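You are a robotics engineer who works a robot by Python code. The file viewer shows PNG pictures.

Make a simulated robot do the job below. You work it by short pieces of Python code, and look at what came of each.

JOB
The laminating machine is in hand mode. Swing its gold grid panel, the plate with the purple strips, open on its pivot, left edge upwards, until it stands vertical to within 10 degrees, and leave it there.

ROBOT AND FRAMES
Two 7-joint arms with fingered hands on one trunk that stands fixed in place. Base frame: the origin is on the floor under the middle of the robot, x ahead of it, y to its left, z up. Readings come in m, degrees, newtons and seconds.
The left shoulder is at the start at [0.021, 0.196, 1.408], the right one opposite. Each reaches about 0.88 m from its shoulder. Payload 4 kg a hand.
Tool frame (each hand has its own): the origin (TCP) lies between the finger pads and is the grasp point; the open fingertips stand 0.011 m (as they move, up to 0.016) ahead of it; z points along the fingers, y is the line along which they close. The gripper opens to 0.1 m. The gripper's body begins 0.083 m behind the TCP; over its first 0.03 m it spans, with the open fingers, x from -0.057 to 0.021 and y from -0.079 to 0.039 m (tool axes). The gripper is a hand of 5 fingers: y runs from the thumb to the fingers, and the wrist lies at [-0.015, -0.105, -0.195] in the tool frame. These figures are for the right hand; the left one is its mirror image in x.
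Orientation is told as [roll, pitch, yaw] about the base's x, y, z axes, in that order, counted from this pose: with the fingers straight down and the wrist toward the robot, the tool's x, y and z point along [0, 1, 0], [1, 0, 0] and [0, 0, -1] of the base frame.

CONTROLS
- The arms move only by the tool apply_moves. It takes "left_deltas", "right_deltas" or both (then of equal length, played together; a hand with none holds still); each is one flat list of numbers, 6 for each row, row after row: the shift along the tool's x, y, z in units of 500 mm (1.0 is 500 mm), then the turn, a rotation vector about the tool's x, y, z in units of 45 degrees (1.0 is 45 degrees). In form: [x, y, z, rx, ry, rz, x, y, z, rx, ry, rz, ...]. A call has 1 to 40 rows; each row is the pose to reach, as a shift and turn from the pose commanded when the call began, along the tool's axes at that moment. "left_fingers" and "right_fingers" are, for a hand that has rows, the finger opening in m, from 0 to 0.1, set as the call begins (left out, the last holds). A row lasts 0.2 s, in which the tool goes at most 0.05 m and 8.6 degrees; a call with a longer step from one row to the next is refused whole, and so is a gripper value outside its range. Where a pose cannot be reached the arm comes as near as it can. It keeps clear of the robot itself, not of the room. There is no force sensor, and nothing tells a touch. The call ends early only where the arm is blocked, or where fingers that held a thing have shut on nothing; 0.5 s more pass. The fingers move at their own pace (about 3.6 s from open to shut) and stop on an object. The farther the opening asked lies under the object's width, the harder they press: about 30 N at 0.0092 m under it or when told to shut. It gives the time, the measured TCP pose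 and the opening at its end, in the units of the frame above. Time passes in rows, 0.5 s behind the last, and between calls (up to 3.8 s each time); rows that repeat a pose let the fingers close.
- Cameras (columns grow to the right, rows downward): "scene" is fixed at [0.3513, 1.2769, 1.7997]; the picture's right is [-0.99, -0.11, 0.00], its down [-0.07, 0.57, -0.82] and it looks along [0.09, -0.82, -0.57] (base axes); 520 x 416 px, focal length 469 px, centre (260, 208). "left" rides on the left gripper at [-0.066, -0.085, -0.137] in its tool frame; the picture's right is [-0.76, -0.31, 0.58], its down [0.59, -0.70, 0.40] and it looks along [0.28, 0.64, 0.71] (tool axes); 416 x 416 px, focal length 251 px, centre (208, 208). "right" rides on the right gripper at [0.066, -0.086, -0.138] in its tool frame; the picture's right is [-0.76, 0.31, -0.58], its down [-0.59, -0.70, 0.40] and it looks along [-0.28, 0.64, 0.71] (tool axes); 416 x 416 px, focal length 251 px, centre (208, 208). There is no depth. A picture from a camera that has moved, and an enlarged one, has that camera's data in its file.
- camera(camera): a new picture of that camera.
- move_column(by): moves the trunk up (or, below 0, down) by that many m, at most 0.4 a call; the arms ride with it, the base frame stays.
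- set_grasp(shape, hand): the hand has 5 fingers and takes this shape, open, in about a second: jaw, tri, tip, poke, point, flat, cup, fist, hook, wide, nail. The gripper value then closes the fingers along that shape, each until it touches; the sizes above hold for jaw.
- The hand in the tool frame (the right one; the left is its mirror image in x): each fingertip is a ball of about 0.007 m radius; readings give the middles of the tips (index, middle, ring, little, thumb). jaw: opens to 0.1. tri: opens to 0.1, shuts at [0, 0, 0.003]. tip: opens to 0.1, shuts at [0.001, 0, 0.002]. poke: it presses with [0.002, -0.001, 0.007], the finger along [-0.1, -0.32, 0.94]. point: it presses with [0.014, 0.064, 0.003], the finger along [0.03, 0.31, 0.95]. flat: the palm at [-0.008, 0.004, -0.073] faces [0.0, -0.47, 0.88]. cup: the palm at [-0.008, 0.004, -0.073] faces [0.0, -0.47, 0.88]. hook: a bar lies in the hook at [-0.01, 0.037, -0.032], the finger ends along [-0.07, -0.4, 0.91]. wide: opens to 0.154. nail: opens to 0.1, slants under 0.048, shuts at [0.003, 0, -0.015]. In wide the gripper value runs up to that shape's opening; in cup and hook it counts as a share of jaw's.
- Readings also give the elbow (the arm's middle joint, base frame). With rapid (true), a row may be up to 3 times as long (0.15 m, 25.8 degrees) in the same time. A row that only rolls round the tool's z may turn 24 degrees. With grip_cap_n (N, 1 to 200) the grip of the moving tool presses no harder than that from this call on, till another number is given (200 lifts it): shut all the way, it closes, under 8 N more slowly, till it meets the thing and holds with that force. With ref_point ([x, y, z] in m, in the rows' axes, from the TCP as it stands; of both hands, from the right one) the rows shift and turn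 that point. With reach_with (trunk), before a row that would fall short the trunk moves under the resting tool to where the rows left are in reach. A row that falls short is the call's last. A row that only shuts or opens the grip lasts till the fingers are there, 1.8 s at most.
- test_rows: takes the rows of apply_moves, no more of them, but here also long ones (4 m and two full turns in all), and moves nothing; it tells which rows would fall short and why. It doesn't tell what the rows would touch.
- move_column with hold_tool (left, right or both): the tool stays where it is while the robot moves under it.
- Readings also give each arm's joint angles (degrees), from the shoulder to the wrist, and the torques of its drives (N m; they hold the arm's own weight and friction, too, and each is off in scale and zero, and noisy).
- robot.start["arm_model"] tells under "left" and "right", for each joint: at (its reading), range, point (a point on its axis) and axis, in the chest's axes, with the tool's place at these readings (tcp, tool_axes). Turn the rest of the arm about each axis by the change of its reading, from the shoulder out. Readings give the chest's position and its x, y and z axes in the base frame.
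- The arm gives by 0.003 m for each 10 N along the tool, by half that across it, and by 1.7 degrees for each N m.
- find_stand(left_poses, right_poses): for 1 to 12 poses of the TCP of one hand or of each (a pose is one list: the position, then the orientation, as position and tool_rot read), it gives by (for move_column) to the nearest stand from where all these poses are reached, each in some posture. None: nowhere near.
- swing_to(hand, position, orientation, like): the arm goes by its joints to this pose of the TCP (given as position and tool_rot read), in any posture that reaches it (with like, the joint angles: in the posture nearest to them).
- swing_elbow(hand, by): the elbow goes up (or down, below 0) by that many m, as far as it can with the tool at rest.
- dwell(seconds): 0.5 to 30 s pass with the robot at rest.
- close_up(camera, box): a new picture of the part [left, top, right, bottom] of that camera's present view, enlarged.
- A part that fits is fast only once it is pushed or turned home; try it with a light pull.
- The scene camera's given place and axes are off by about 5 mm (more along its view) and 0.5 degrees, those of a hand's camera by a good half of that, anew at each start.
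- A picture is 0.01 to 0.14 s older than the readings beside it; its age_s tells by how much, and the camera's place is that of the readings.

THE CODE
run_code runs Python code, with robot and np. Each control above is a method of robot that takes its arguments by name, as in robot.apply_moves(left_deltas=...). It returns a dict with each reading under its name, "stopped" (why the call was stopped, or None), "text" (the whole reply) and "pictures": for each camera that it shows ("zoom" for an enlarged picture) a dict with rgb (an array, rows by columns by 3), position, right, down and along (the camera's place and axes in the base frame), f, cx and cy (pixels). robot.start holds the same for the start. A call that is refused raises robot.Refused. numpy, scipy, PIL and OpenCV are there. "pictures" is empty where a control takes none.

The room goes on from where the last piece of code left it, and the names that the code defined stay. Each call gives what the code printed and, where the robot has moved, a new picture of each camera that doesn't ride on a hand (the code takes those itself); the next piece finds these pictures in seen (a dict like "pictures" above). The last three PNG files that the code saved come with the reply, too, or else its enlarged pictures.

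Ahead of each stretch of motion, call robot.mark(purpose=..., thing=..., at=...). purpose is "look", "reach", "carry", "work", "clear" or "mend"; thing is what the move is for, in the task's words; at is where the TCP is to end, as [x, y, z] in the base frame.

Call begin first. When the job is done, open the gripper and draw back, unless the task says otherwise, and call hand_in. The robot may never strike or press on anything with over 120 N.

Request:
begin()

```text
The code runs in /workdir/runs/start0.
clock: 0.0
left_position: [0.3017, 0.3847, 1.4905]
left_tool_rot: [-0.1, 0.1, 0.1]
left_opening: 0.0999
left_shape: jaw
left_fingertips: [[-0.006, 0.0548, 0.0002], [0.0111, 0.0572, 0.0047], [0.0278, 0.0578, 0.0004], [0.0424, 0.0531, -0.0212], [-0.0001, -0.0581, 0.0027]]
left_joint angles: [78.3, 83.3, -16.1, 119.2, 98.2, -114.3, 34.3]
left_joint torques: [5.72, 1.98, 4.51, -1.88, -0.38, 0.66, 0.04]
left_elbow: [0.0736, 0.5355, 1.4264]
right_position: [0.5753, 0.0094, 1.4334]
right_tool_rot: [0.0, 0.0, 0.0]
right_opening: 0.1
right_shape: jaw
right_fingertips: [[0.0062, 0.0547, 0.0002], [-0.011, 0.0566, 0.0045], [-0.0278, 0.0571, 0.0], [-0.0428, 0.0533, -0.021], [-0.0006, -0.0583, 0.003]]
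right_joint angles: [99.8, 15.3, -65.2, 83.1, -118.9, 101.9, -121.1]
right_joint torques: [18.64, 0.96, 8.43, -1.99, -0.64, -0.08, 0.33]
right_elbow: [0.3539, -0.2621, 1.478]
trunk travel left (down, up): [-0.605, 0.142]
chest position: [0.0024, -0.0003, 1.4072]
chest axes: [[1.0, 0.0002, -0.0048], [-0.0002, 1.0, -0.0001], [0.0048, 0.0001, 1.0]]
at 0 s; pictures: scene
```

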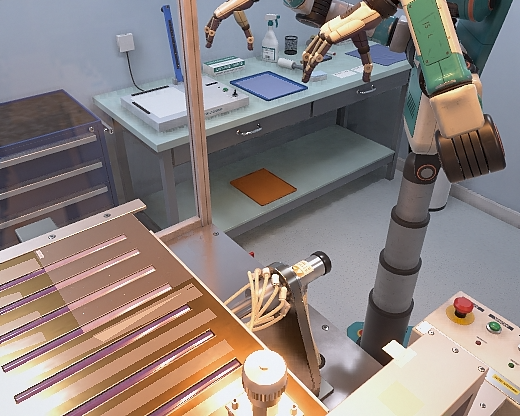

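```python
from PIL import Image
import json
P={}
for c in ['scene','left','right']:
    r=robot.camera(camera=c)
    p=r['pictures'][c]; P[c]=p
    print(c,{k:v for k,v in p.items() if k!='rgb'})
    Image.fromarray(p['rgb']).resize((p['rgb'].shape[1]*2,p['rgb'].shape[0]*2),Image.LANCZOS).save(f'{c}.png')
print(robot.start.keys())
print(robot.start['arm_model'])
```

```text
scene {'position': array([0.3513, 1.2769, 1.7997]), 'right': array([-0.9934, -0.1145,  0.    ]), 'down': array([-0.0653,  0.5665, -0.8215]), 'along': array([ 0.094 , -0.8161, -0.5702]), 'f': 468.8, 'cx': 260.0, 'cy': 208.0, 'age_s': 0.091}
left {'position': array([0.2168, 0.3202, 1.6273]), 'right': array([-0.3055, -0.7575, -0.5769]), 'down': array([-0.7041,  0.5876, -0.3987]), 'along': array([ 0.641 ,  0.2844, -0.7129]), 'f': 250.6, 'cx': 208.0, 'cy': 208.0, 'age_s': 0.027}
right {'position': array([0.4893, 0.076 , 1.5715]), 'right': array([ 0.3079, -0.7566,  0.5768]), 'down': array([-0.7031, -0.5895, -0.3978]), 'along': array([ 0.641 , -0.2831, -0.7135]), 'f': 250.6, 'cx': 208.0, 'cy': 208.0, 'age_s': 0.047}
dict_keys(['stopped', 'text', 'clock', 'left_position', 'left_tool_rot', 'left_opening', 'left_shape', 'left_fingertips', 'left_joint angles', 'left_joint torques', 'left_elbow', 'right_position', 'right_tool_rot', 'right_opening', 'right_shape', 'right_fingertips', 'right_joint angles', 'right_joint torques', 'right_elbow', 'trunk travel left (down, up)', 'chest position', 'chest axes', 'pictures', 'arm_model'])
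{'left': {'at': [78.25, 83.34, -16.05, 119.2, 98.21, -114.3, 34.31], 'range': [[-66.0, 170.0], [-23.0, 147.0], [-147.0, 147.0], [2.0, 144.0], [-164.0, 164.0], [-115.0, 115.0], [-172.0, 172.0]], 'point': [[0.0195, 0.125, 0.0003], [0.0195, 0.196, 0.0003], [0.0312, 0.2982, -0.0021], [0.0726, 0.5359, 0.0192], [0.1179, 0.5098, 0.1112], [0.1933, 0.3994, 0.2801], [0.2266, 0.3994, 0.2364]], 'axis': [[0.0, -1.0, -0.0001], [0.2032, -0.0001, 0.9791], [-0.1136, -0.9933, 0.0234], [0.8784, -0.1114, -0.4647], [-0.3498, 0.5126, -0.7841], [-0.4477, -0.8267, -0.3407], [-0.6061, 0.0004, 0.7954]], 'slides': [False, False, False, False, False, False, False], 'tcp': [0.2995, 0.3843, 0.0858], 'tool_axes': [[-0.0008, 1.0, -0.0011], [1.0, 0.0008, 0.0053], [0.0053, -0.0011, -1.0]]}, 'right': {'at': [99.79, 15.34, -65.24, 83.14, -118.85, 101.87, -121.12], 'range': [[-66.0, 170.0], [-23.0, 147.0], [-147.0, 147.0], [2.0, 144.0], [-164.0, 164.0], [-115.0, 115.0], [-172.0, 172.0]], 'point': [[0.0195, -0.1254, 0.0003], [0.0195, -0.1964, 0.0003], [0.1173, -0.2236, 0.0172], [0.3506, -0.2606, 0.0705], [0.4069, -0.1868, 0.1214], [0.4667, -0.0063, 0.2227], [0.5, -0.0063, 0.1789]], 'axis': [[0.0, -1.0, -0.0001], [0.1704, 0.0001, -0.9854], [0.9503, -0.2646, 0.1643], [-0.2639, -0.404, 0.8759], [0.2776, 0.8378, 0.4701], [-0.6817, 0.5166, -0.5181], [0.6053, 0.0005, -0.796]], 'slides': [False, False, False, False, False, False, False], 'tcp': [0.5727, 0.0088, 0.0282], 'tool_axes': [[-0.0006, 1.0, 0.0003], [1.0, 0.0006, 0.0044], [0.0044, 0.0003, -1.0]]}}
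at 0 s; pictures: scene.png, left.png, right.png
```

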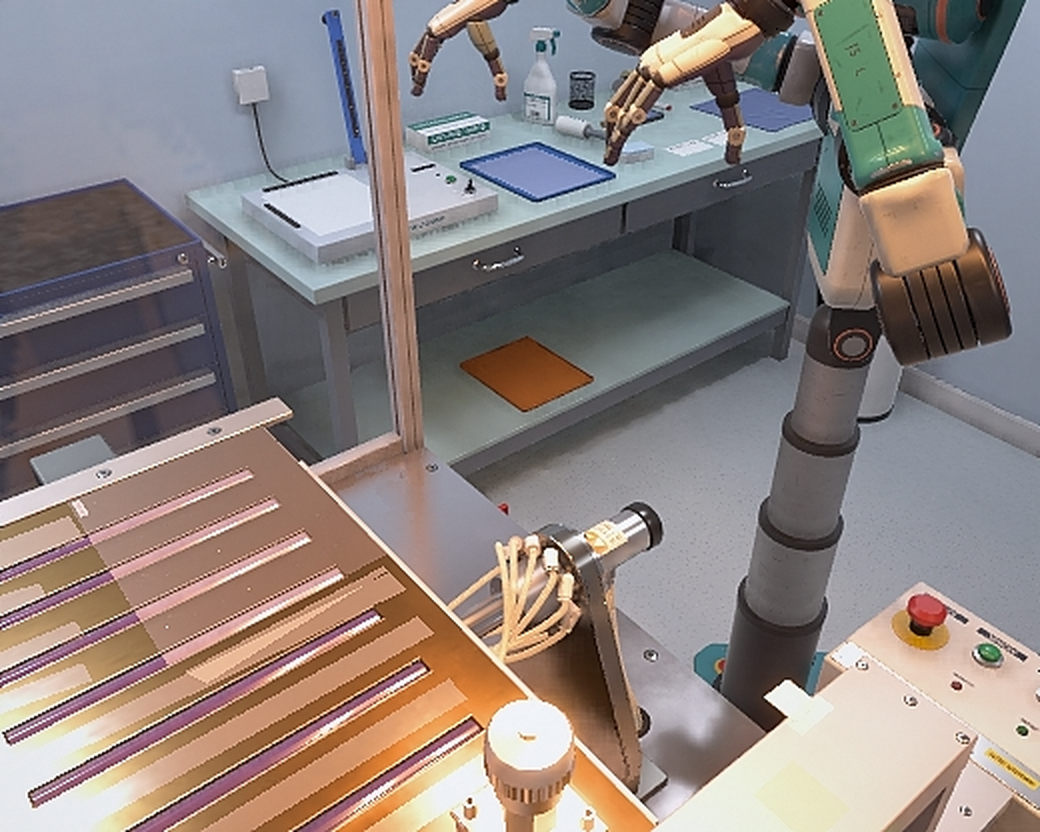

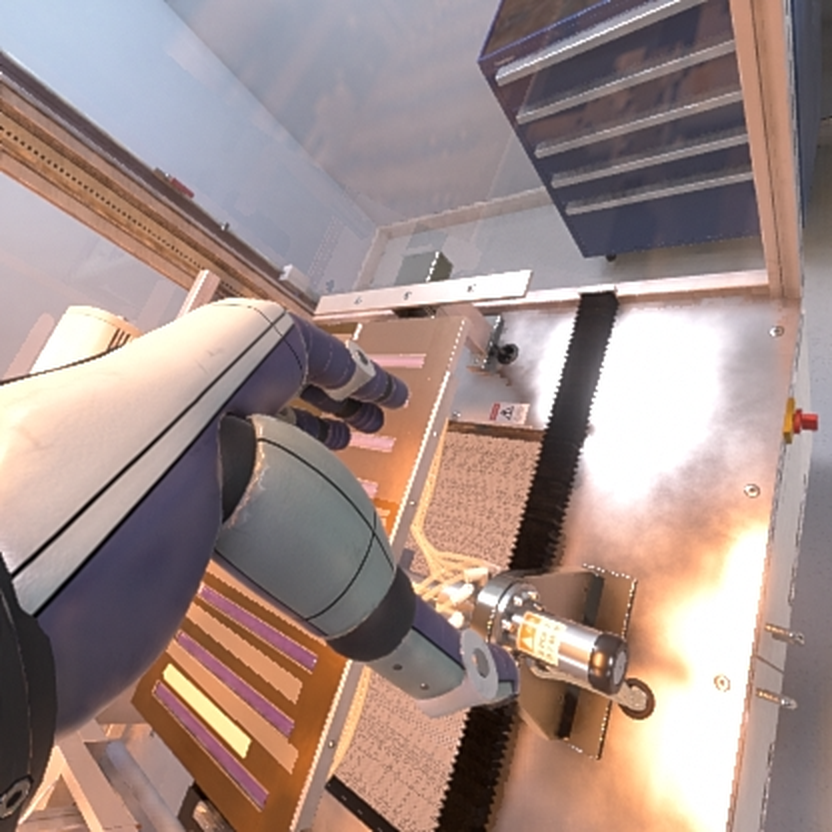

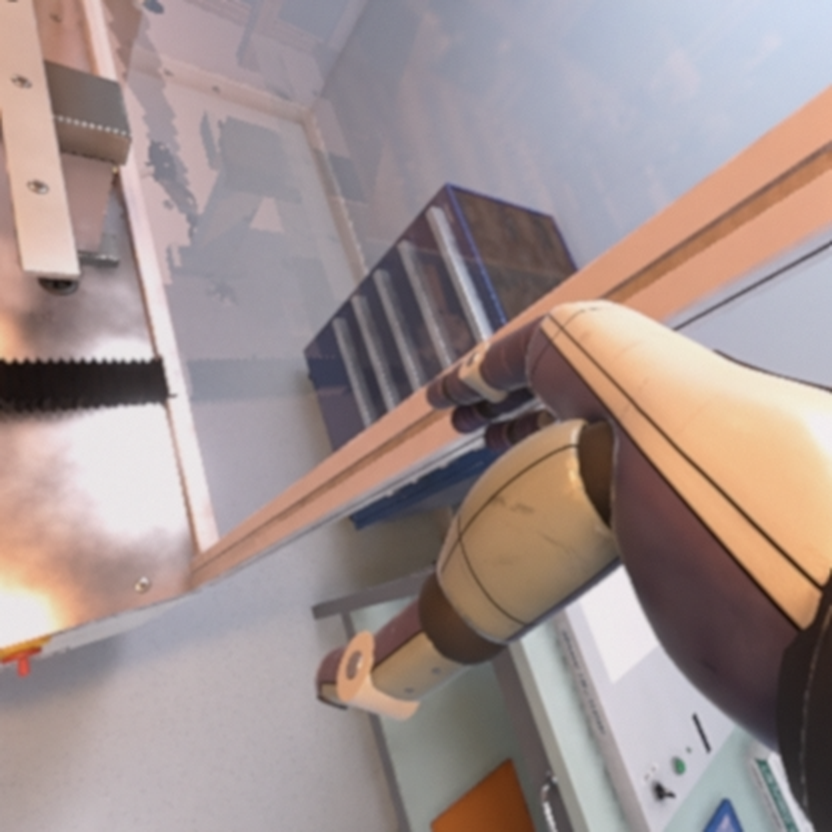

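```python
def zoom(c,box,name):
    r=robot.close_up(camera=c,box=box)
    p=r['pictures']['zoom']
    print(name,p['rgb'].shape,{k:v for k,v in p.items() if k!='rgb'})
    im=Image.fromarray(p['rgb'])
    im=im.resize((im.width*2,im.height*2),Image.LANCZOS)
    im.save(name+'.png'); P[name]=p
    return p
zoom('scene',[0,190,200,350],'s1')
zoom('scene',[170,230,370,416],'s2')
zoom('scene',[340,270,520,416],'s3')
```

```text
s1 (416, 520, 3) {'position': array([0.3513, 1.2769, 1.7997]), 'right': array([-0.9934, -0.1145,  0.    ]), 'down': array([-0.0653,  0.5665, -0.8215]), 'along': array([ 0.094 , -0.8161, -0.5702]), 'f': 1218.8, 'cx': 676.0, 'cy': 46.8, 'age_s': 0.091}
s2 (416, 520, 3) {'position': array([0.3513, 1.2769, 1.7997]), 'right': array([-0.9934, -0.1145,  0.    ]), 'down': array([-0.0653,  0.5665, -0.8215]), 'along': array([ 0.094 , -0.8161, -0.5702]), 'f': 1048.4, 'cx': 237.6, 'cy': -49.2, 'age_s': 0.091}
s3 (416, 520, 3) {'position': array([0.3513, 1.2769, 1.7997]), 'right': array([-0.9934, -0.1145,  0.    ]), 'down': array([-0.0653,  0.5665, -0.8215]), 'along': array([ 0.094 , -0.8161, -0.5702]), 'f': 1335.6, 'cx': -220.8, 'cy': -176.7, 'age_s': 0.091}
at 0 s; pictures: s1.png, s2.png, s3.png
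```

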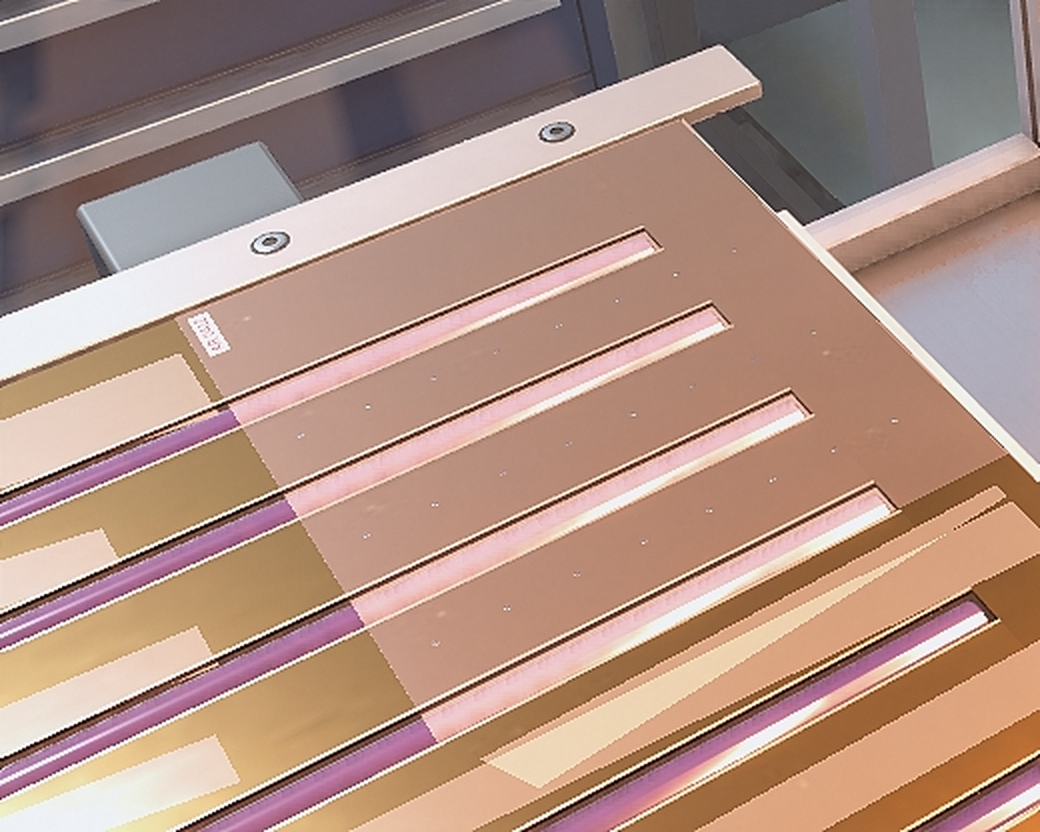

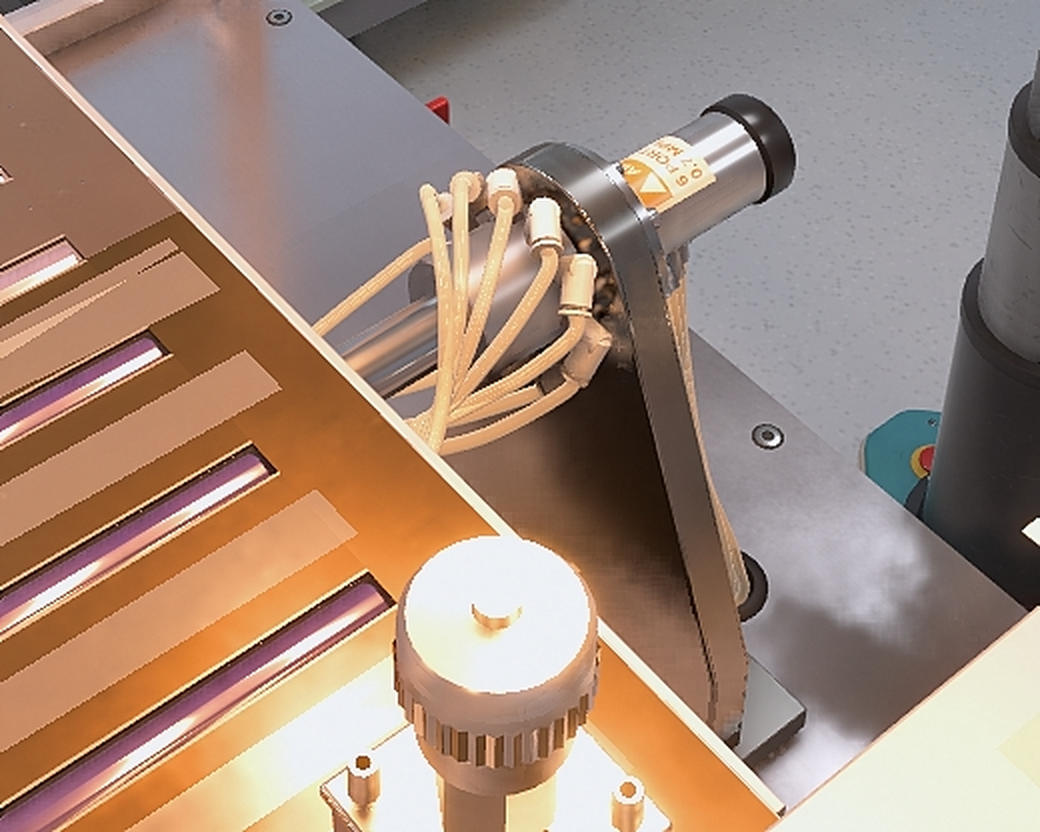

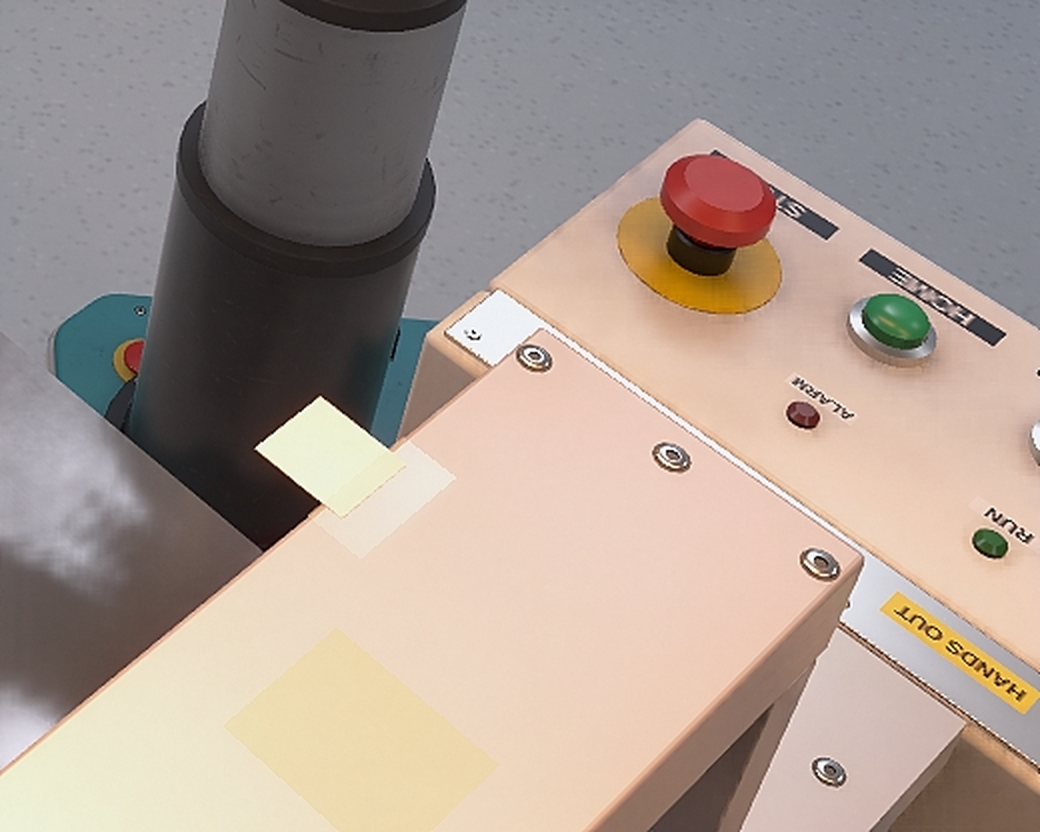

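```python
zoom('left',[140,110,300,270],'l1')
zoom('left',[0,256,160,416],'l2')
zoom('left',[160,240,336,416],'l3')
```

```text
l1 (416, 416, 3) {'position': array([0.2168, 0.3202, 1.6273]), 'right': array([-0.3055, -0.7575, -0.5769]), 'down': array([-0.7041,  0.5876, -0.3987]), 'along': array([ 0.641 ,  0.2844, -0.7129]), 'f': 651.6, 'cx': 176.8, 'cy': 254.8, 'age_s': 0.027}
l2 (416, 416, 3) {'position': array([0.2168, 0.3202, 1.6273]), 'right': array([-0.3055, -0.7575, -0.5769]), 'down': array([-0.7041,  0.5876, -0.3987]), 'along': array([ 0.641 ,  0.2844, -0.7129]), 'f': 651.6, 'cx': 540.8, 'cy': -124.8, 'age_s': 0.027}
l3 (416, 416, 3) {'position': array([0.2168, 0.3202, 1.6273]), 'right': array([-0.3055, -0.7575, -0.5769]), 'down': array([-0.7041,  0.5876, -0.3987]), 'along': array([ 0.641 ,  0.2844, -0.7129]), 'f': 592.4, 'cx': 113.5, 'cy': -75.6, 'age_s': 0.027}
at 0 s; pictures: l1.png, l2.png, l3.png
```

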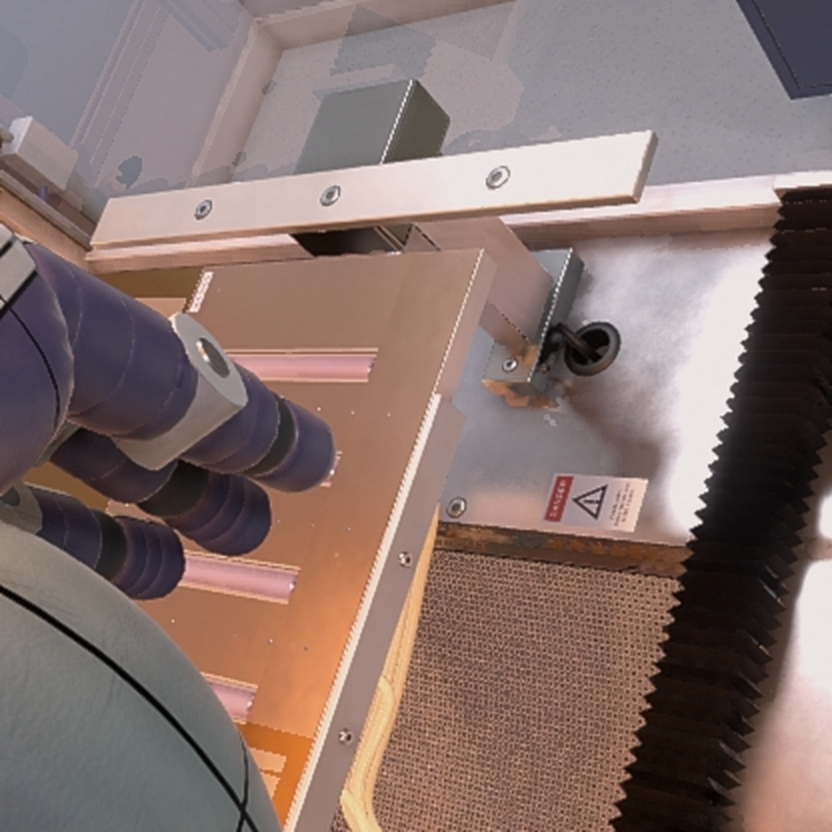

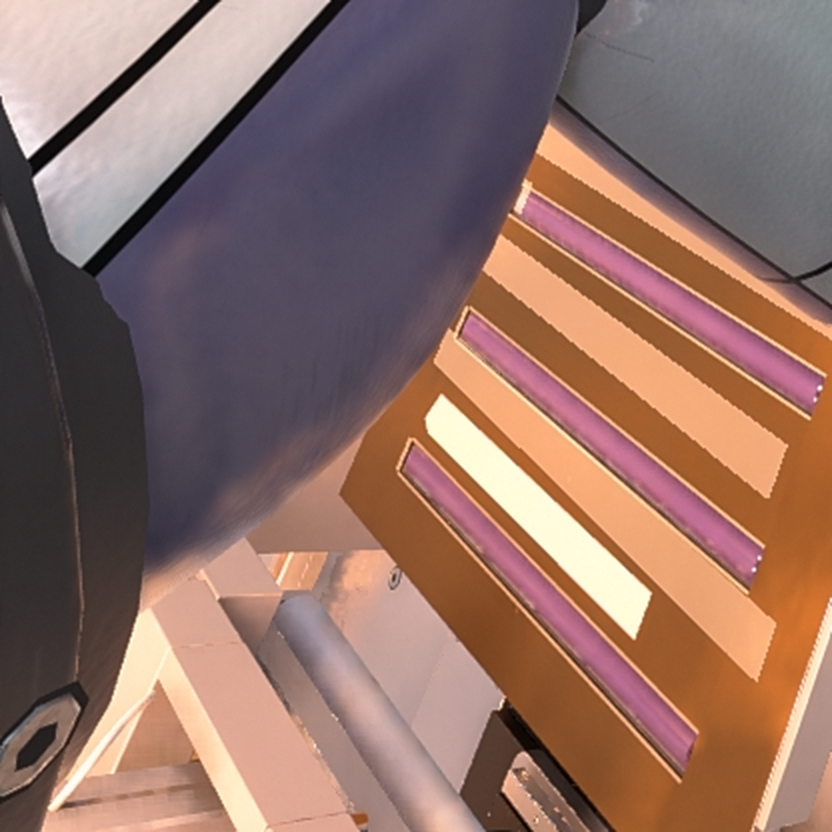

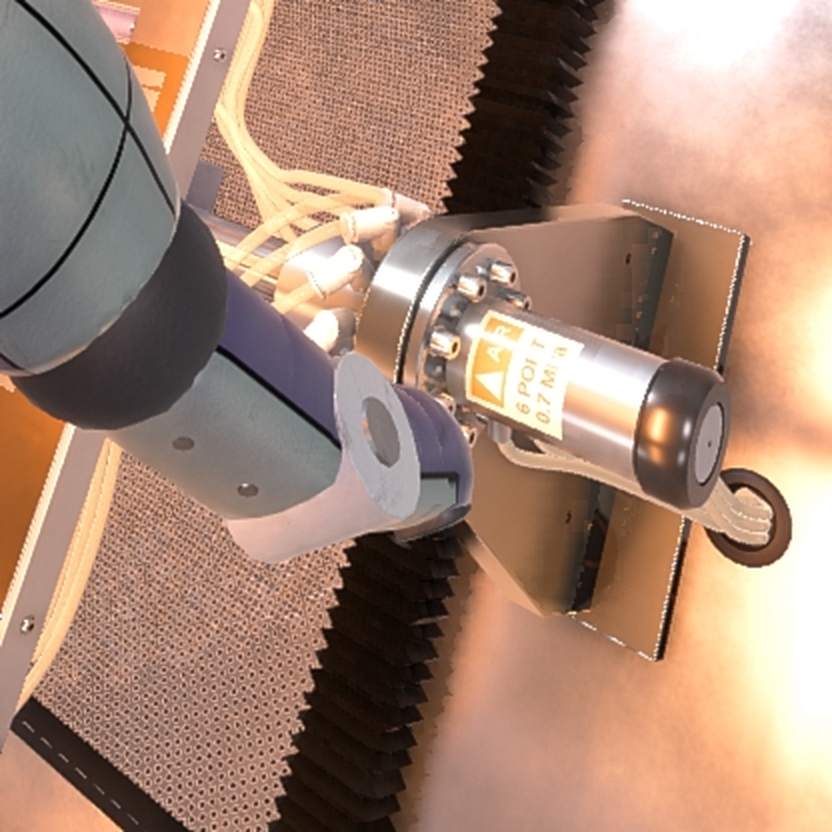

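```python
np.set_printoptions(precision=4,suppress=True)
def ray(name,U,V,s=2):
    p=P[name]; u=U/s; v=V/s
    d=np.array(p['along'])+np.array(p['right'])*(u-p['cx'])/p['f']+np.array(p['down'])*(v-p['cy'])/p['f']
    return np.array(p['position']),d/np.linalg.norm(d)
def tri(*obs):
    A=np.zeros((3,3));b=np.zeros(3);R=[ray(*o) for o in obs]
    for o,d in R:
        M=np.eye(3)-np.outer(d,d);A+=M;b+=M@o
    x=np.linalg.solve(A,b)
    return x,[round(float(np.linalg.norm(np.cross(x-o,d))),4) for o,d in R]
def atz(name,U,V,z):
    o,d=ray(name,U,V); return o+d*(z-o[2])/d[2]
def proj(name,X,s=2):
    p=P[name]; d=np.array(X)-p['position']
    z=d@p['along']; return np.array([p['cx']+p['f']*(d@p['right'])/z,p['cy']+p['f']*(d@p['down'])/z])*s
print('bar screw1',tri(('s1',556,132),('l1',497,177),('right',38,187)))
print('bar screw2',tri(('s1',270,242),('l1',330,195),('right',22,82)))
print('bar end R',tri(('s1',722,45),('l1',652,131),('right',78,274)))
print('bar end L',tri(('s1',760,82),('l1',636,198),('right',23,271)))
print('slot1 end R',tri(('s1',643,227),('l1',378,349)))
print('slot1 end L',tri(('s1',662,250),('l1',369,382)))
print('slot3 end L',tri(('s1',812,415),('l1',289,604)))
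print('slot3 end R',tri(('s1',791,389),('l1',299,568)))
print('slot4 end L',tri(('s1',900,512),('l1',247,724)))
print('label',tri(('s1',208,333),('l1',201,291)))
print('rail end',tri(('s1',783,212),('l1',437,396)))
print('deck screw1',tri(('s2',279,17),('left',777,331),('right',142,584)))
print('deck screw2',tri(('s2',767,435),('left',752,490)))
print('slot6 end L',tri(('s2',281,472),('l2',812,418)))
print('slot7 end L',tri(('s2',396,603),('l2',753,595)))
print('slot7 end R',tri(('s2',369,570),('l2',765,548)))
print('label tri',tri(('s2',652,188),('l3',490,381)))
print('cap',tri(('s2',757,148),('l3',682,432)))
```

```text
bar screw1 (array([0.8494, 0.355 , 1.0937]), [0.007, 0.0088, 0.0037])
bar screw2 (array([0.9485, 0.4535, 1.0929]), [0.007, 0.0092, 0.0037])
bar end R (array([0.7939, 0.27  , 1.0935]), [0.0067, 0.0088, 0.0038])
bar end L (array([0.7635, 0.2992, 1.0917]), [0.0077, 0.0098, 0.0038])
slot1 end R (array([0.757 , 0.4658, 1.1308]), [0.0061, 0.0061])
slot1 end L (array([0.743 , 0.4796, 1.1295]), [0.0068, 0.0068])
slot3 end L (array([0.6465, 0.5749, 1.1299]), [0.006, 0.006])
slot3 end R (array([0.6603, 0.5611, 1.131 ]), [0.0049, 0.0049])
slot4 end L (array([0.5978, 0.6226, 1.1291]), [0.0051, 0.0051])
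label (array([0.9119, 0.5572, 1.1301]), [0.0072, 0.0072])
rail end (array([0.6985, 0.4481, 1.1312]), [0.0059, 0.0059])
deck screw1 (array([0.6429, 0.0345, 0.8064]), [0.0056, 0.0087, 0.0036])
deck screw2 (array([0.3637, 0.2662, 0.7412]), [0.1133, 0.1133])
slot6 end L (array([0.4542, 0.7621, 1.1579]), [0.0328, 0.0328])
slot7 end L (array([0.401 , 0.8118, 1.1566]), [0.0338, 0.0338])
slot7 end R (array([0.4141, 0.8001, 1.1577]), [0.0324, 0.0324])
label tri (array([0.3506, 0.515 , 1.1042]), [0.0021, 0.0021])
cap (array([0.3013, 0.456 , 1.0844]), [0.0006, 0.0006])
at 0 s; pictures: none, as the robot has not moved
```

```python
for n,U,V in [('l2',812,418),('l2',753,595),('l2',683,780),('l2',340,492),('l2',397,468),('l2',412,438),('s2',281,472),('s2',174,355),('s2',84,262),('s2',369,570),('s2',785,808),('s1',685,120),('l1',482,251),('left',237,830),('l2',612,828),('l2',760,828)]:
    print(n,U,V,atz(n,U,V,1.13))
print(tri(('s2',767,435),('left',722,683)))
zoom('left',[70,336,170,416],'l4')
zoom('scene',[240,336,340,416],'s4')
zoom('right',[0,0,160,160],'r1')
```

```text
l2 812 418 [0.4309 0.7828 1.13  ]
l2 753 595 [0.3744 0.8358 1.13  ]
l2 683 780 [0.3209 0.8928 1.13  ]
l2 340 492 [0.5536 1.174  1.13  ]
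l2 397 468 [0.5437 1.115  1.13  ]
l2 412 438 [0.5551 1.1006 1.13  ]
s2 281 472 [0.4933 0.7273 1.13  ]
s2 174 355 [0.5506 0.6705 1.13  ]
s2 84 262 [0.6037 0.6204 1.13  ]
s2 369 570 [0.4507 0.7701 1.13  ]
s2 785 808 [0.2927 0.8512 1.13  ]
s1 685 120 [0.7735 0.3764 1.13  ]
l1 482 251 [0.7573 0.3873 1.13  ]
left 237 830 [0.317  0.9389 1.13  ]
l2 612 828 [0.3174 0.9417 1.13  ]
l2 760 828 [0.2909 0.849  1.13  ]
(array([0.2708, 0.4058, 0.8124]), [0.0034, 0.0034])
l4 (416, 416, 3) {'position': array([0.2168, 0.3202, 1.6273]), 'right': array([-0.3055, -0.7575, -0.5769]), 'down': array([-0.7041,  0.5876, -0.3987]), 'along': array([ 0.641 ,  0.2844, -0.7129]), 'f': 1042.6, 'cx': 574.1, 'cy': -449.3, 'age_s': 0.027}
s4 (416, 520, 3) {'position': array([0.3513, 1.2769, 1.7997]), 'right': array([-0.9934, -0.1145,  0.    ]), 'down': array([-0.0653,  0.5665, -0.8215]), 'along': array([ 0.094 , -0.8161, -0.5702]), 'f': 2437.5, 'cx': 104.0, 'cy': -665.6, 'age_s': 0.091}
r1 (416, 416, 3) {'position': array([0.4893, 0.076 , 1.5715]), 'right': array([ 0.3079, -0.7566,  0.5768]), 'down': array([-0.7031, -0.5895, -0.3978]), 'along': array([ 0.641 , -0.2831, -0.7135]), 'f': 651.6, 'cx': 540.8, 'cy': 540.8, 'age_s': 0.047}
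at 0 s; pictures: l4.png, s4.png, r1.png
```

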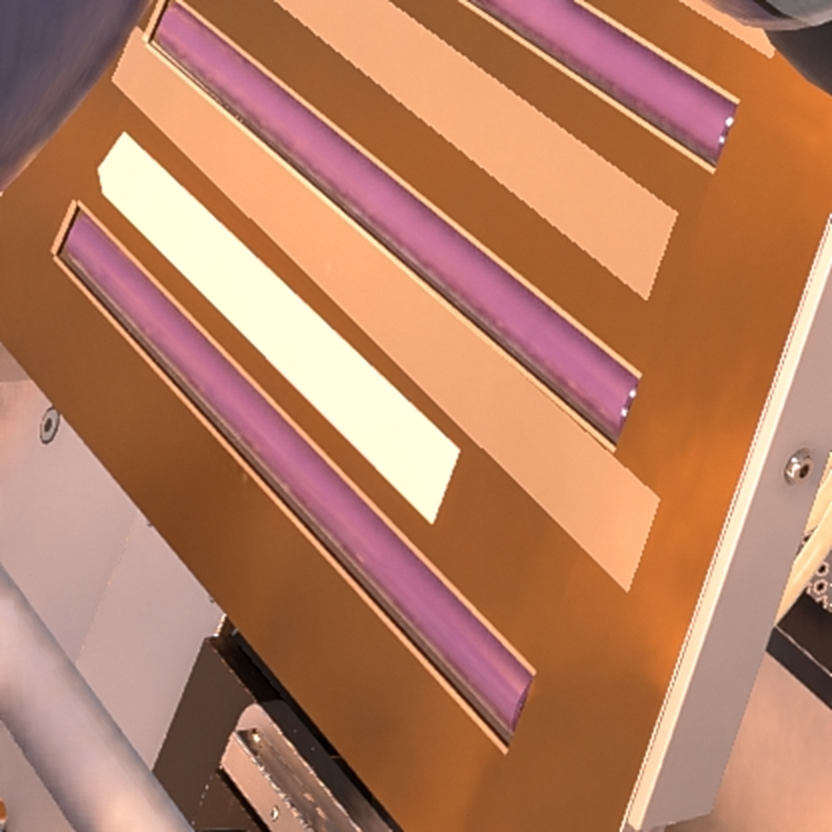

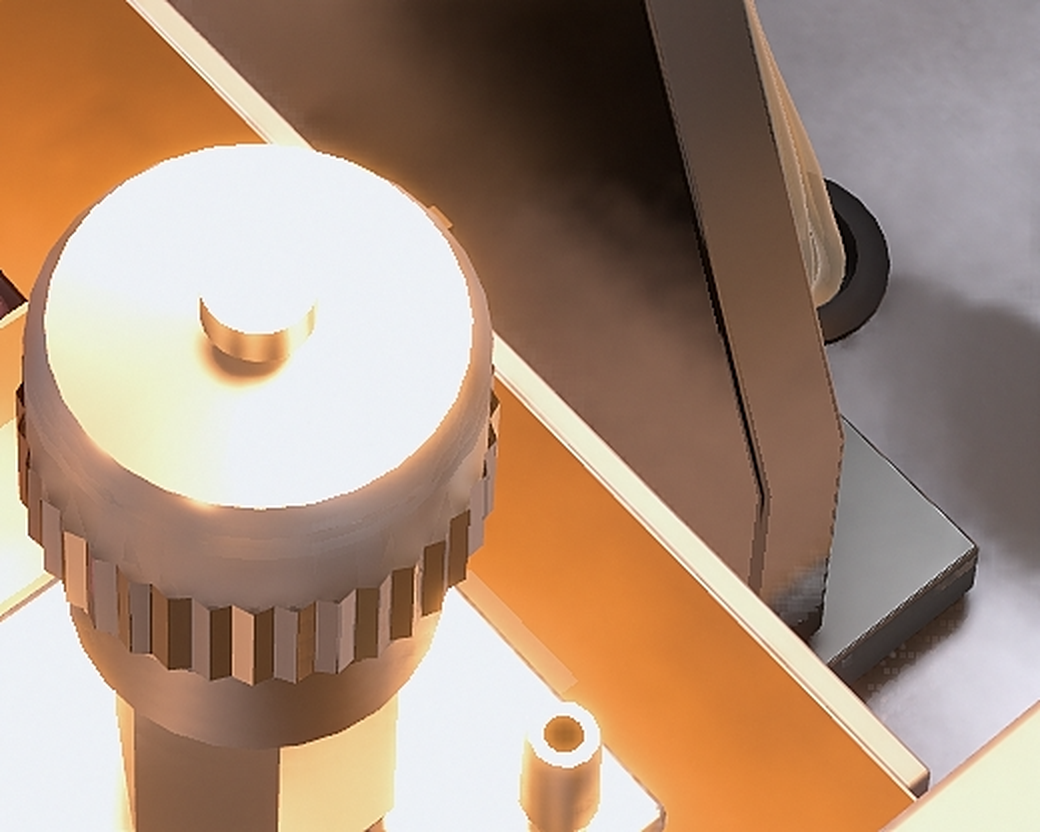

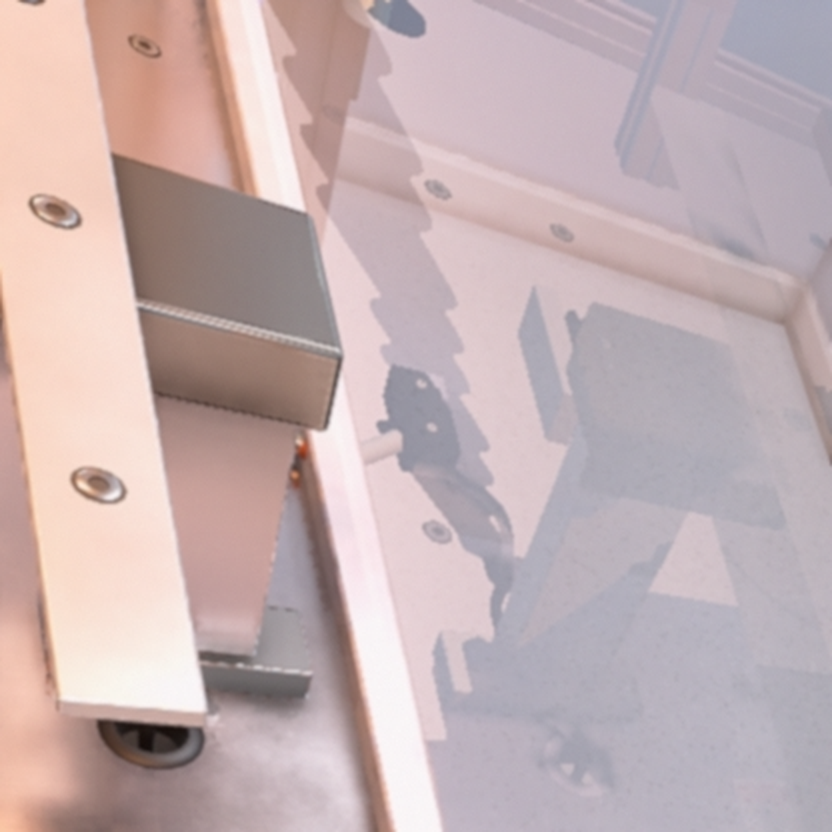

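```python
from PIL import ImageDraw
from scipy.spatial.transform import Rotation as Rot
R0=np.array([[0,1,0],[1,0,0],[0,0,-1.]]).T
def Rtool(rpy): return Rot.from_euler('xyz',rpy,degrees=True).as_matrix()@R0
def rpy_of(R): return Rot.from_matrix(R@R0.T).as_euler('xyz',degrees=True)
st=robot.start
tips={h:np.array(st[h+'_position'])+np.array(st[h+'_fingertips'])@Rtool(st[h+'_tool_rot']).T for h in ['left','right']}
zoom('scene',[190,0,290,80],'s5')
zoom('scene',[285,15,385,95],'s6')
for n,h in [('s5','right'),('s6','left')]:
    im=Image.open(n+'.png');d=ImageDraw.Draw(im)
    for t in tips[h]:
        u,v=proj(n,t);d.ellipse([u-3,v-3,u+3,v+3],outline='red');print(n,u,v)
    im.save(n+'.png')
zoom('left',[0,0,208,208],'l5')
```

```text
s5 (416, 520, 3) {'position': array([0.3513, 1.2769, 1.7997]), 'right': array([-0.9934, -0.1145,  0.    ]), 'down': array([-0.0653,  0.5665, -0.8215]), 'along': array([ 0.094 , -0.8161, -0.5702]), 'f': 2437.5, 'cx': 364.0, 'cy': 1081.6, 'age_s': 0.091}
s6 (416, 520, 3) {'position': array([0.3513, 1.2769, 1.7997]), 'right': array([-0.9934, -0.1145,  0.    ]), 'down': array([-0.0653,  0.5665, -0.8215]), 'along': array([ 0.094 , -0.8161, -0.5702]), 'f': 2437.5, 'cx': -130.0, 'cy': 1003.6, 'age_s': 0.091}
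s5 217.4095098054483 499.11538166766377
s5 224.3637167327845 496.65732251461327
s5 234.1074483481466 461.12144406933476
s5 254.79251387354697 364.8044346831841
s5 652.9682775520822 517.0543202435733
s6 263.2213122018643 641.6532362924845
s6 246.36284656824097 696.619799357929
s6 241.81213599473188 705.5346587295942
s6 273.1905948001606 616.1775627148843
s6 878.1400485733855 688.4226592553307
l5 (416, 416, 3) {'position': array([0.2168, 0.3202, 1.6273]), 'right': array([-0.3055, -0.7575, -0.5769]), 'down': array([-0.7041,  0.5876, -0.3987]), 'along': array([ 0.641 ,  0.2844, -0.7129]), 'f': 501.3, 'cx': 416.0, 'cy': 416.0, 'age_s': 0.027}
at 0 s; pictures: s5.png, s6.png, l5.png
```

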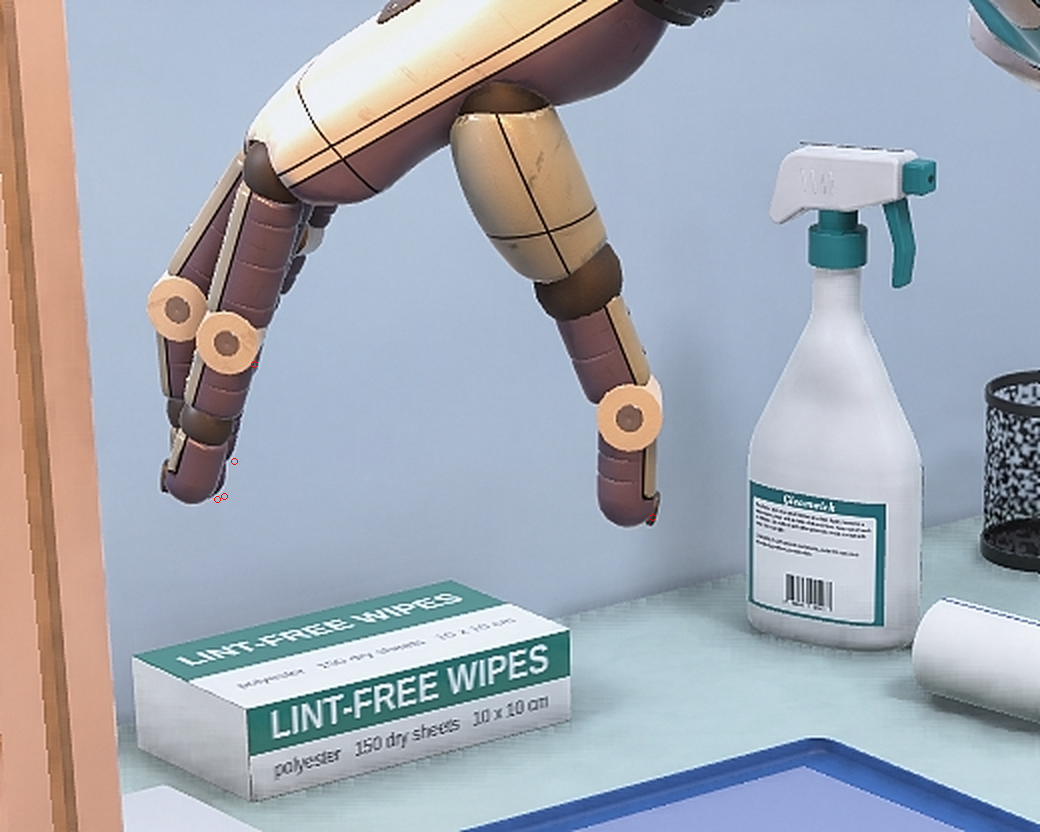

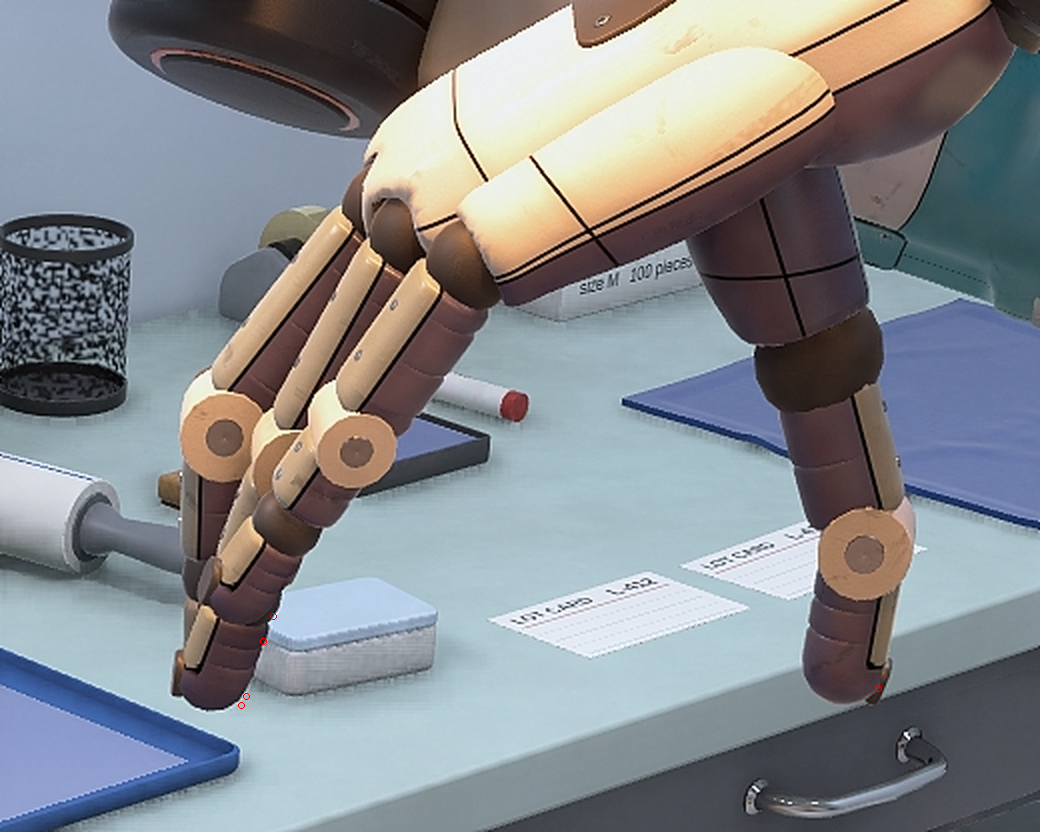

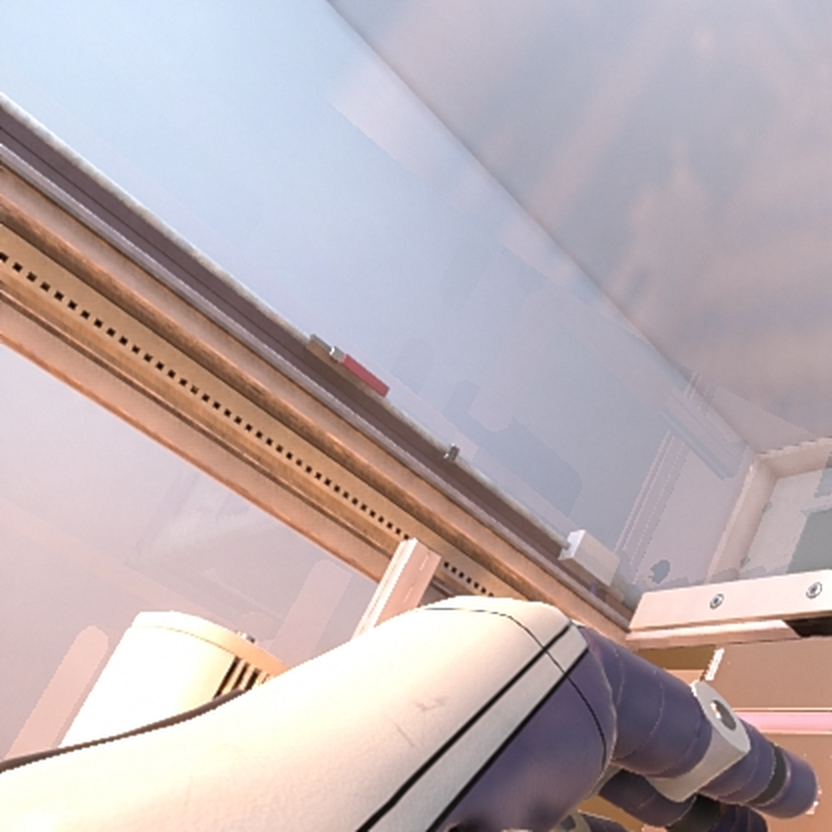

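```python
from scipy.optimize import least_squares
import copy
Praw=copy.deepcopy(P)
def camof(n):
    return {'s':'scene','l':'left','r':'right'}[n[0]]
pts={
'bs1':[('s1',556,132),('l1',497,177),('r1',98,485)],
'bs2':[('s1',270,242),('l1',330,195),('r1',55,211)],
'beR':[('s1',722,45),('l1',652,131),('r1',205,713)],
'beL':[('s1',760,82),('l1',636,198),('r1',58,702)],
's1R':[('s1',643,227),('l1',378,349)],
's1L':[('s1',662,250),('l1',369,382)],
's3L':[('s1',812,415),('l1',289,604)],
's3R':[('s1',791,389),('l1',299,568)],
's4L':[('s1',900,512),('l1',247,724)],
's7L':[('s2',396,603),('l4',713,173)],
's7R':[('s2',369,570),('l4',739,101)],
'label':[('s1',208,333),('l1',201,291)],
'railR':[('s1',783,212),('l1',437,396)],
'railL':[('s4',922,778),('l4',632,826)],
'ds1':[('s2',279,17),('left',777,331),('right',142,584)],
'ds3':[('s2',767,435),('left',722,683)],
'tri':[('s2',652,188),('l3',490,381)],
'foot':[('s4',975,546),('l3',658,658)],
}
known=[('s5',194,476,tips['right'][0]),('s5',625,499,tips['right'][4]),('s6',841,665,tips['left'][4]),('s6',214,673,tips['left'][2])]
cams=['scene','left','right']
def corr(p,c):
    Rc=np.array([p['right'],p['down'],p['along']]).T
    R=Rc@Rot.from_rotvec(c[3:]).as_matrix()
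    q=dict(p);q['position']=np.array(p['position'])+Rc@c[:3];q['right'],q['down'],q['along']=R.T
    return q
def pj(p,X):
    d=np.array(X)-p['position'];z=d@p['along']
    return np.array([p['cx']+p['f']*(d@p['right'])/z,p['cy']+p['f']*(d@p['down'])/z])*2
names=list(pts)
x0=np.concatenate([np.zeros(18)]+[tri(*pts[n])[0] for n in names])
def res(x):
    C={c:x[6*i:6*i+6] for i,c in enumerate(cams)}
    Q={n:corr(Praw[n],C[camof(n)]) for n in Praw}
    r=[]
    r+=list(C['scene']/np.array([.004,.004,.008,.007,.007,.007]))
    for c in ['left','right']: r+=list(C[c]/np.array([.003,.003,.004,.005,.005,.005]))
    X={n:x[18+3*i:21+3*i] for i,n in enumerate(names)}
    for n in names:
        for (k,U,V) in pts[n]: r+=list((pj(Q[k],X[n])-[U,V])/2)
    for k,U,V,T in known: r+=list((pj(Q[k],T)-[U,V])/6)
    r+=[(X['ds1'][2]-X['ds3'][2])/.001,(X['bs1'][2]-X['bs2'][2])/.001]
    return np.array(r)
sol=least_squares(res,x0)
C={c:sol.x[6*i:6*i+6] for i,c in enumerate(cams)}
print(C,sol.cost)
X={n:sol.x[18+3*i:21+3*i] for i,n in enumerate(names)}
for n in names: print(n,X[n])
for n in Praw: P[n]=corr(Praw[n],C[camof(n)])
print(np.round(sol.fun,1))
```

```text
{'scene': array([ 0.0012,  0.0041, -0.0019, -0.0017,  0.0045, -0.0005]), 'left': array([ 0.0003, -0.0011, -0.0108,  0.0033, -0.0011, -0.0004]), 'right': array([-0.001 ,  0.0008, -0.0058, -0.0008, -0.0037, -0.0014])} 14.355800627068845
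bs1 [0.8451 0.3561 1.0946]
bs2 [0.9437 0.4551 1.0946]
beR [0.7901 0.2702 1.0935]
beL [0.7594 0.3005 1.0925]
s1R [0.7565 0.4647 1.128 ]
s1L [0.7426 0.4787 1.1267]
s3L [0.6455 0.5758 1.1274]
s3R [0.6591 0.5618 1.1283]
s4L [0.5964 0.6244 1.1266]
s7L [0.4316 0.7896 1.1284]
s7R [0.4458 0.7749 1.1277]
label [0.9117 0.5566 1.1287]
railR [0.6979 0.4469 1.1279]
railL [0.2885 0.8565 1.1274]
ds1 [0.6383 0.0329 0.8024]
ds3 [0.2657 0.4043 0.8023]
tri [0.3472 0.5161 1.0986]
foot [0.2472 0.5983 0.8123]
[ 0.3  1.  -0.2 -0.2  0.6 -0.1  0.1 -0.4 -2.7  0.7 -0.2 -0.1 -0.3  0.3
 -1.5 -0.2 -0.7 -0.3  0.1  0.1  0.3  0.1  0.1 -0.3  0.1  0.   0.1  0.
  0.1 -0.1 -0.4 -0.   0.6 -0.2 -0.3 -0.1  0.5  0.7 -0.8 -1.1 -0.1  0.3
 -0.2 -0.2  0.2  0.4  0.3  0.3 -0.2 -0.4  0.4  0.3 -0.3 -0.6 -0.4 -0.4
  0.3  0.7  0.1  0.1 -0.1 -0.2  1.3  0.5 -0.3 -1.  -0.9 -0.4  0.2  0.7
  0.   0.  -0.  -0.1 -0.2 -0.2  0.1  0.2 -0.2 -0.   0.1  0.3 -0.2  0.1
 -0.5  0.2  0.3  0.8  0.2 -0.1 -0.3 -0.2 -0.9 -0.3  0.2  0.8 -0.  -0.
  0.   0.1 -0.4 -0.1  0.4 -0.8  1.  -0.5 -0.2  0.8  0.1  0. ]
at 0 s; pictures: none, as the robot has not moved
```

```python
yaw=np.radians(45.0)
A=np.array([np.cos(yaw),np.sin(yaw),0]);L=np.array([-np.sin(yaw),np.cos(yaw),0]);Z=np.array([0,0,1.])
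M=np.array([A,L,Z])
for n in names: print(n,M@X[n])
print('edges')
for n,U,V in [('l2',340,492),('l2',612,828),('l4',401,830),('l4',2,342),('l1',482,251),('s1',685,120),('l4',508,752),('l4',52,252),('l4',622,826),('l4',636,826)]:
    print(n,U,V,M@atz(n,U,V,1.128))
def ata(name,U,V,a):
    o,d=ray(name,U,V); return M@(o+d*(a-o@A)/(d@A))
def atl(name,U,V,l):
    o,d=ray(name,U,V); return M@(o+d*(l-o@L)/(d@L))
print('panel thick',ata('l1',497,270,0.813),ata('l1',482,251,0.813))
print('rail bottom',ata('l1',464,420,0.807),ata('l4',712,812,0.807))
print('cap center',atl('l3',710,443,0.112))
print('cap',M@tri(('s2',757,148),('l3',682,432))[0])
print('post foot',M@tri(('scene',412,450),('left',785,298),('right',197,580))[0])
print('scene cam',M@P['scene']['position'])
for z in [1.2,1.25,1.3,1.35,1.4]:
    print(z,'knob',M@atz('s4',258,305,z),'beam corners',M@atz('s3',541,329,z),M@atz('s3',861,556,z),M@atz('s3',0,770,z),'estop',M@atz('s3',700,250,z))
for k in ['left_position','left_elbow','right_position','right_elbow']: print(k,M@st[k])
print(M@[0.021,0.196,1.408])
```

```text
bs1 [ 0.8494 -0.3457  1.0946]
bs2 [ 0.9891 -0.3455  1.0946]
beR [ 0.7498 -0.3677  1.0935]
beL [ 0.7494 -0.3245  1.0925]
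s1R [ 0.8635 -0.2064  1.128 ]
s1L [ 0.8636 -0.1866  1.1267]
s3L [ 0.8636 -0.0493  1.1274]
s3R [ 0.8633 -0.0688  1.1283]
s4L [0.8633 0.0198 1.1266]
s7L [0.8635 0.2531 1.1284]
s7R [0.8632 0.2327 1.1277]
label [ 1.0383 -0.251   1.1287]
railR [ 0.8095 -0.1775  1.1279]
railL [0.8097 0.4017 1.1274]
ds1 [ 0.4746 -0.4281  0.8024]
ds3 [0.4738 0.098  0.8023]
tri [0.6104 0.1195 1.0986]
foot [0.5979 0.2483 0.8123]
edges
l2 340 492 [1.2339 0.4458 1.128 ]
l2 612 828 [0.8949 0.4486 1.128 ]
l4 401 830 [0.8926 0.4484 1.128 ]
l4 2 342 [1.1912 0.4471 1.128 ]
l1 482 251 [ 0.8129 -0.2697  1.128 ]
s1 685 120 [ 0.812  -0.2698  1.128 ]
l4 508 752 [0.8625 0.4119 1.128 ]
l4 52 252 [1.184  0.4112 1.128 ]
l4 622 826 [0.8127 0.4031 1.128 ]
l4 636 826 [0.8079 0.4004 1.128 ]
panel thick [ 0.813  -0.2684  1.11  ] [ 0.813  -0.2698  1.1279]
rail bottom [ 0.807  -0.1759  1.1027] [0.807  0.4011 1.1002]
cap center [0.5319 0.112  1.0435]
cap [0.5322 0.1125 1.0774]
post foot [ 0.4678 -0.4973  0.7945]
scene cam [1.1527 0.6583 1.7974]
1.2 knob [0.8689 0.3175 1.2   ] beam corners [0.6089 0.4317 1.2   ] [0.6087 0.5296 1.2   ] [0.831  0.4312 1.2   ] estop [0.5462 0.4433 1.2   ]
1.25 knob [0.8927 0.346  1.25  ] beam corners [0.6544 0.4507 1.25  ] [0.6542 0.5403 1.25  ] [0.8579 0.4502 1.25  ] estop [0.597  0.4613 1.25  ]
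1.3 knob [0.9164 0.3745 1.3   ] beam corners [0.6999 0.4696 1.3   ] [0.6997 0.5511 1.3   ] [0.8849 0.4692 1.3   ] estop [0.6477 0.4793 1.3   ]
1.35 knob [0.9402 0.4031 1.35  ] beam corners [0.7454 0.4886 1.35  ] [0.7453 0.5619 1.35  ] [0.9118 0.4882 1.35  ] estop [0.6985 0.4973 1.35  ]
1.4 knob [0.9639 0.4316 1.4   ] beam corners [0.791  0.5076 1.4   ] [0.7908 0.5727 1.4   ] [0.9387 0.5072 1.4   ] estop [0.7493 0.5153 1.4   ]
left_position [0.4854 0.0587 1.4905]
left_elbow [0.4307 0.3266 1.4264]
right_position [ 0.4134 -0.4002  1.4334]
right_elbow [ 0.0649 -0.4356  1.478 ]
[0.1534 0.1237 1.408 ]
at 0 s; pictures: none, as the robot has not moved
```

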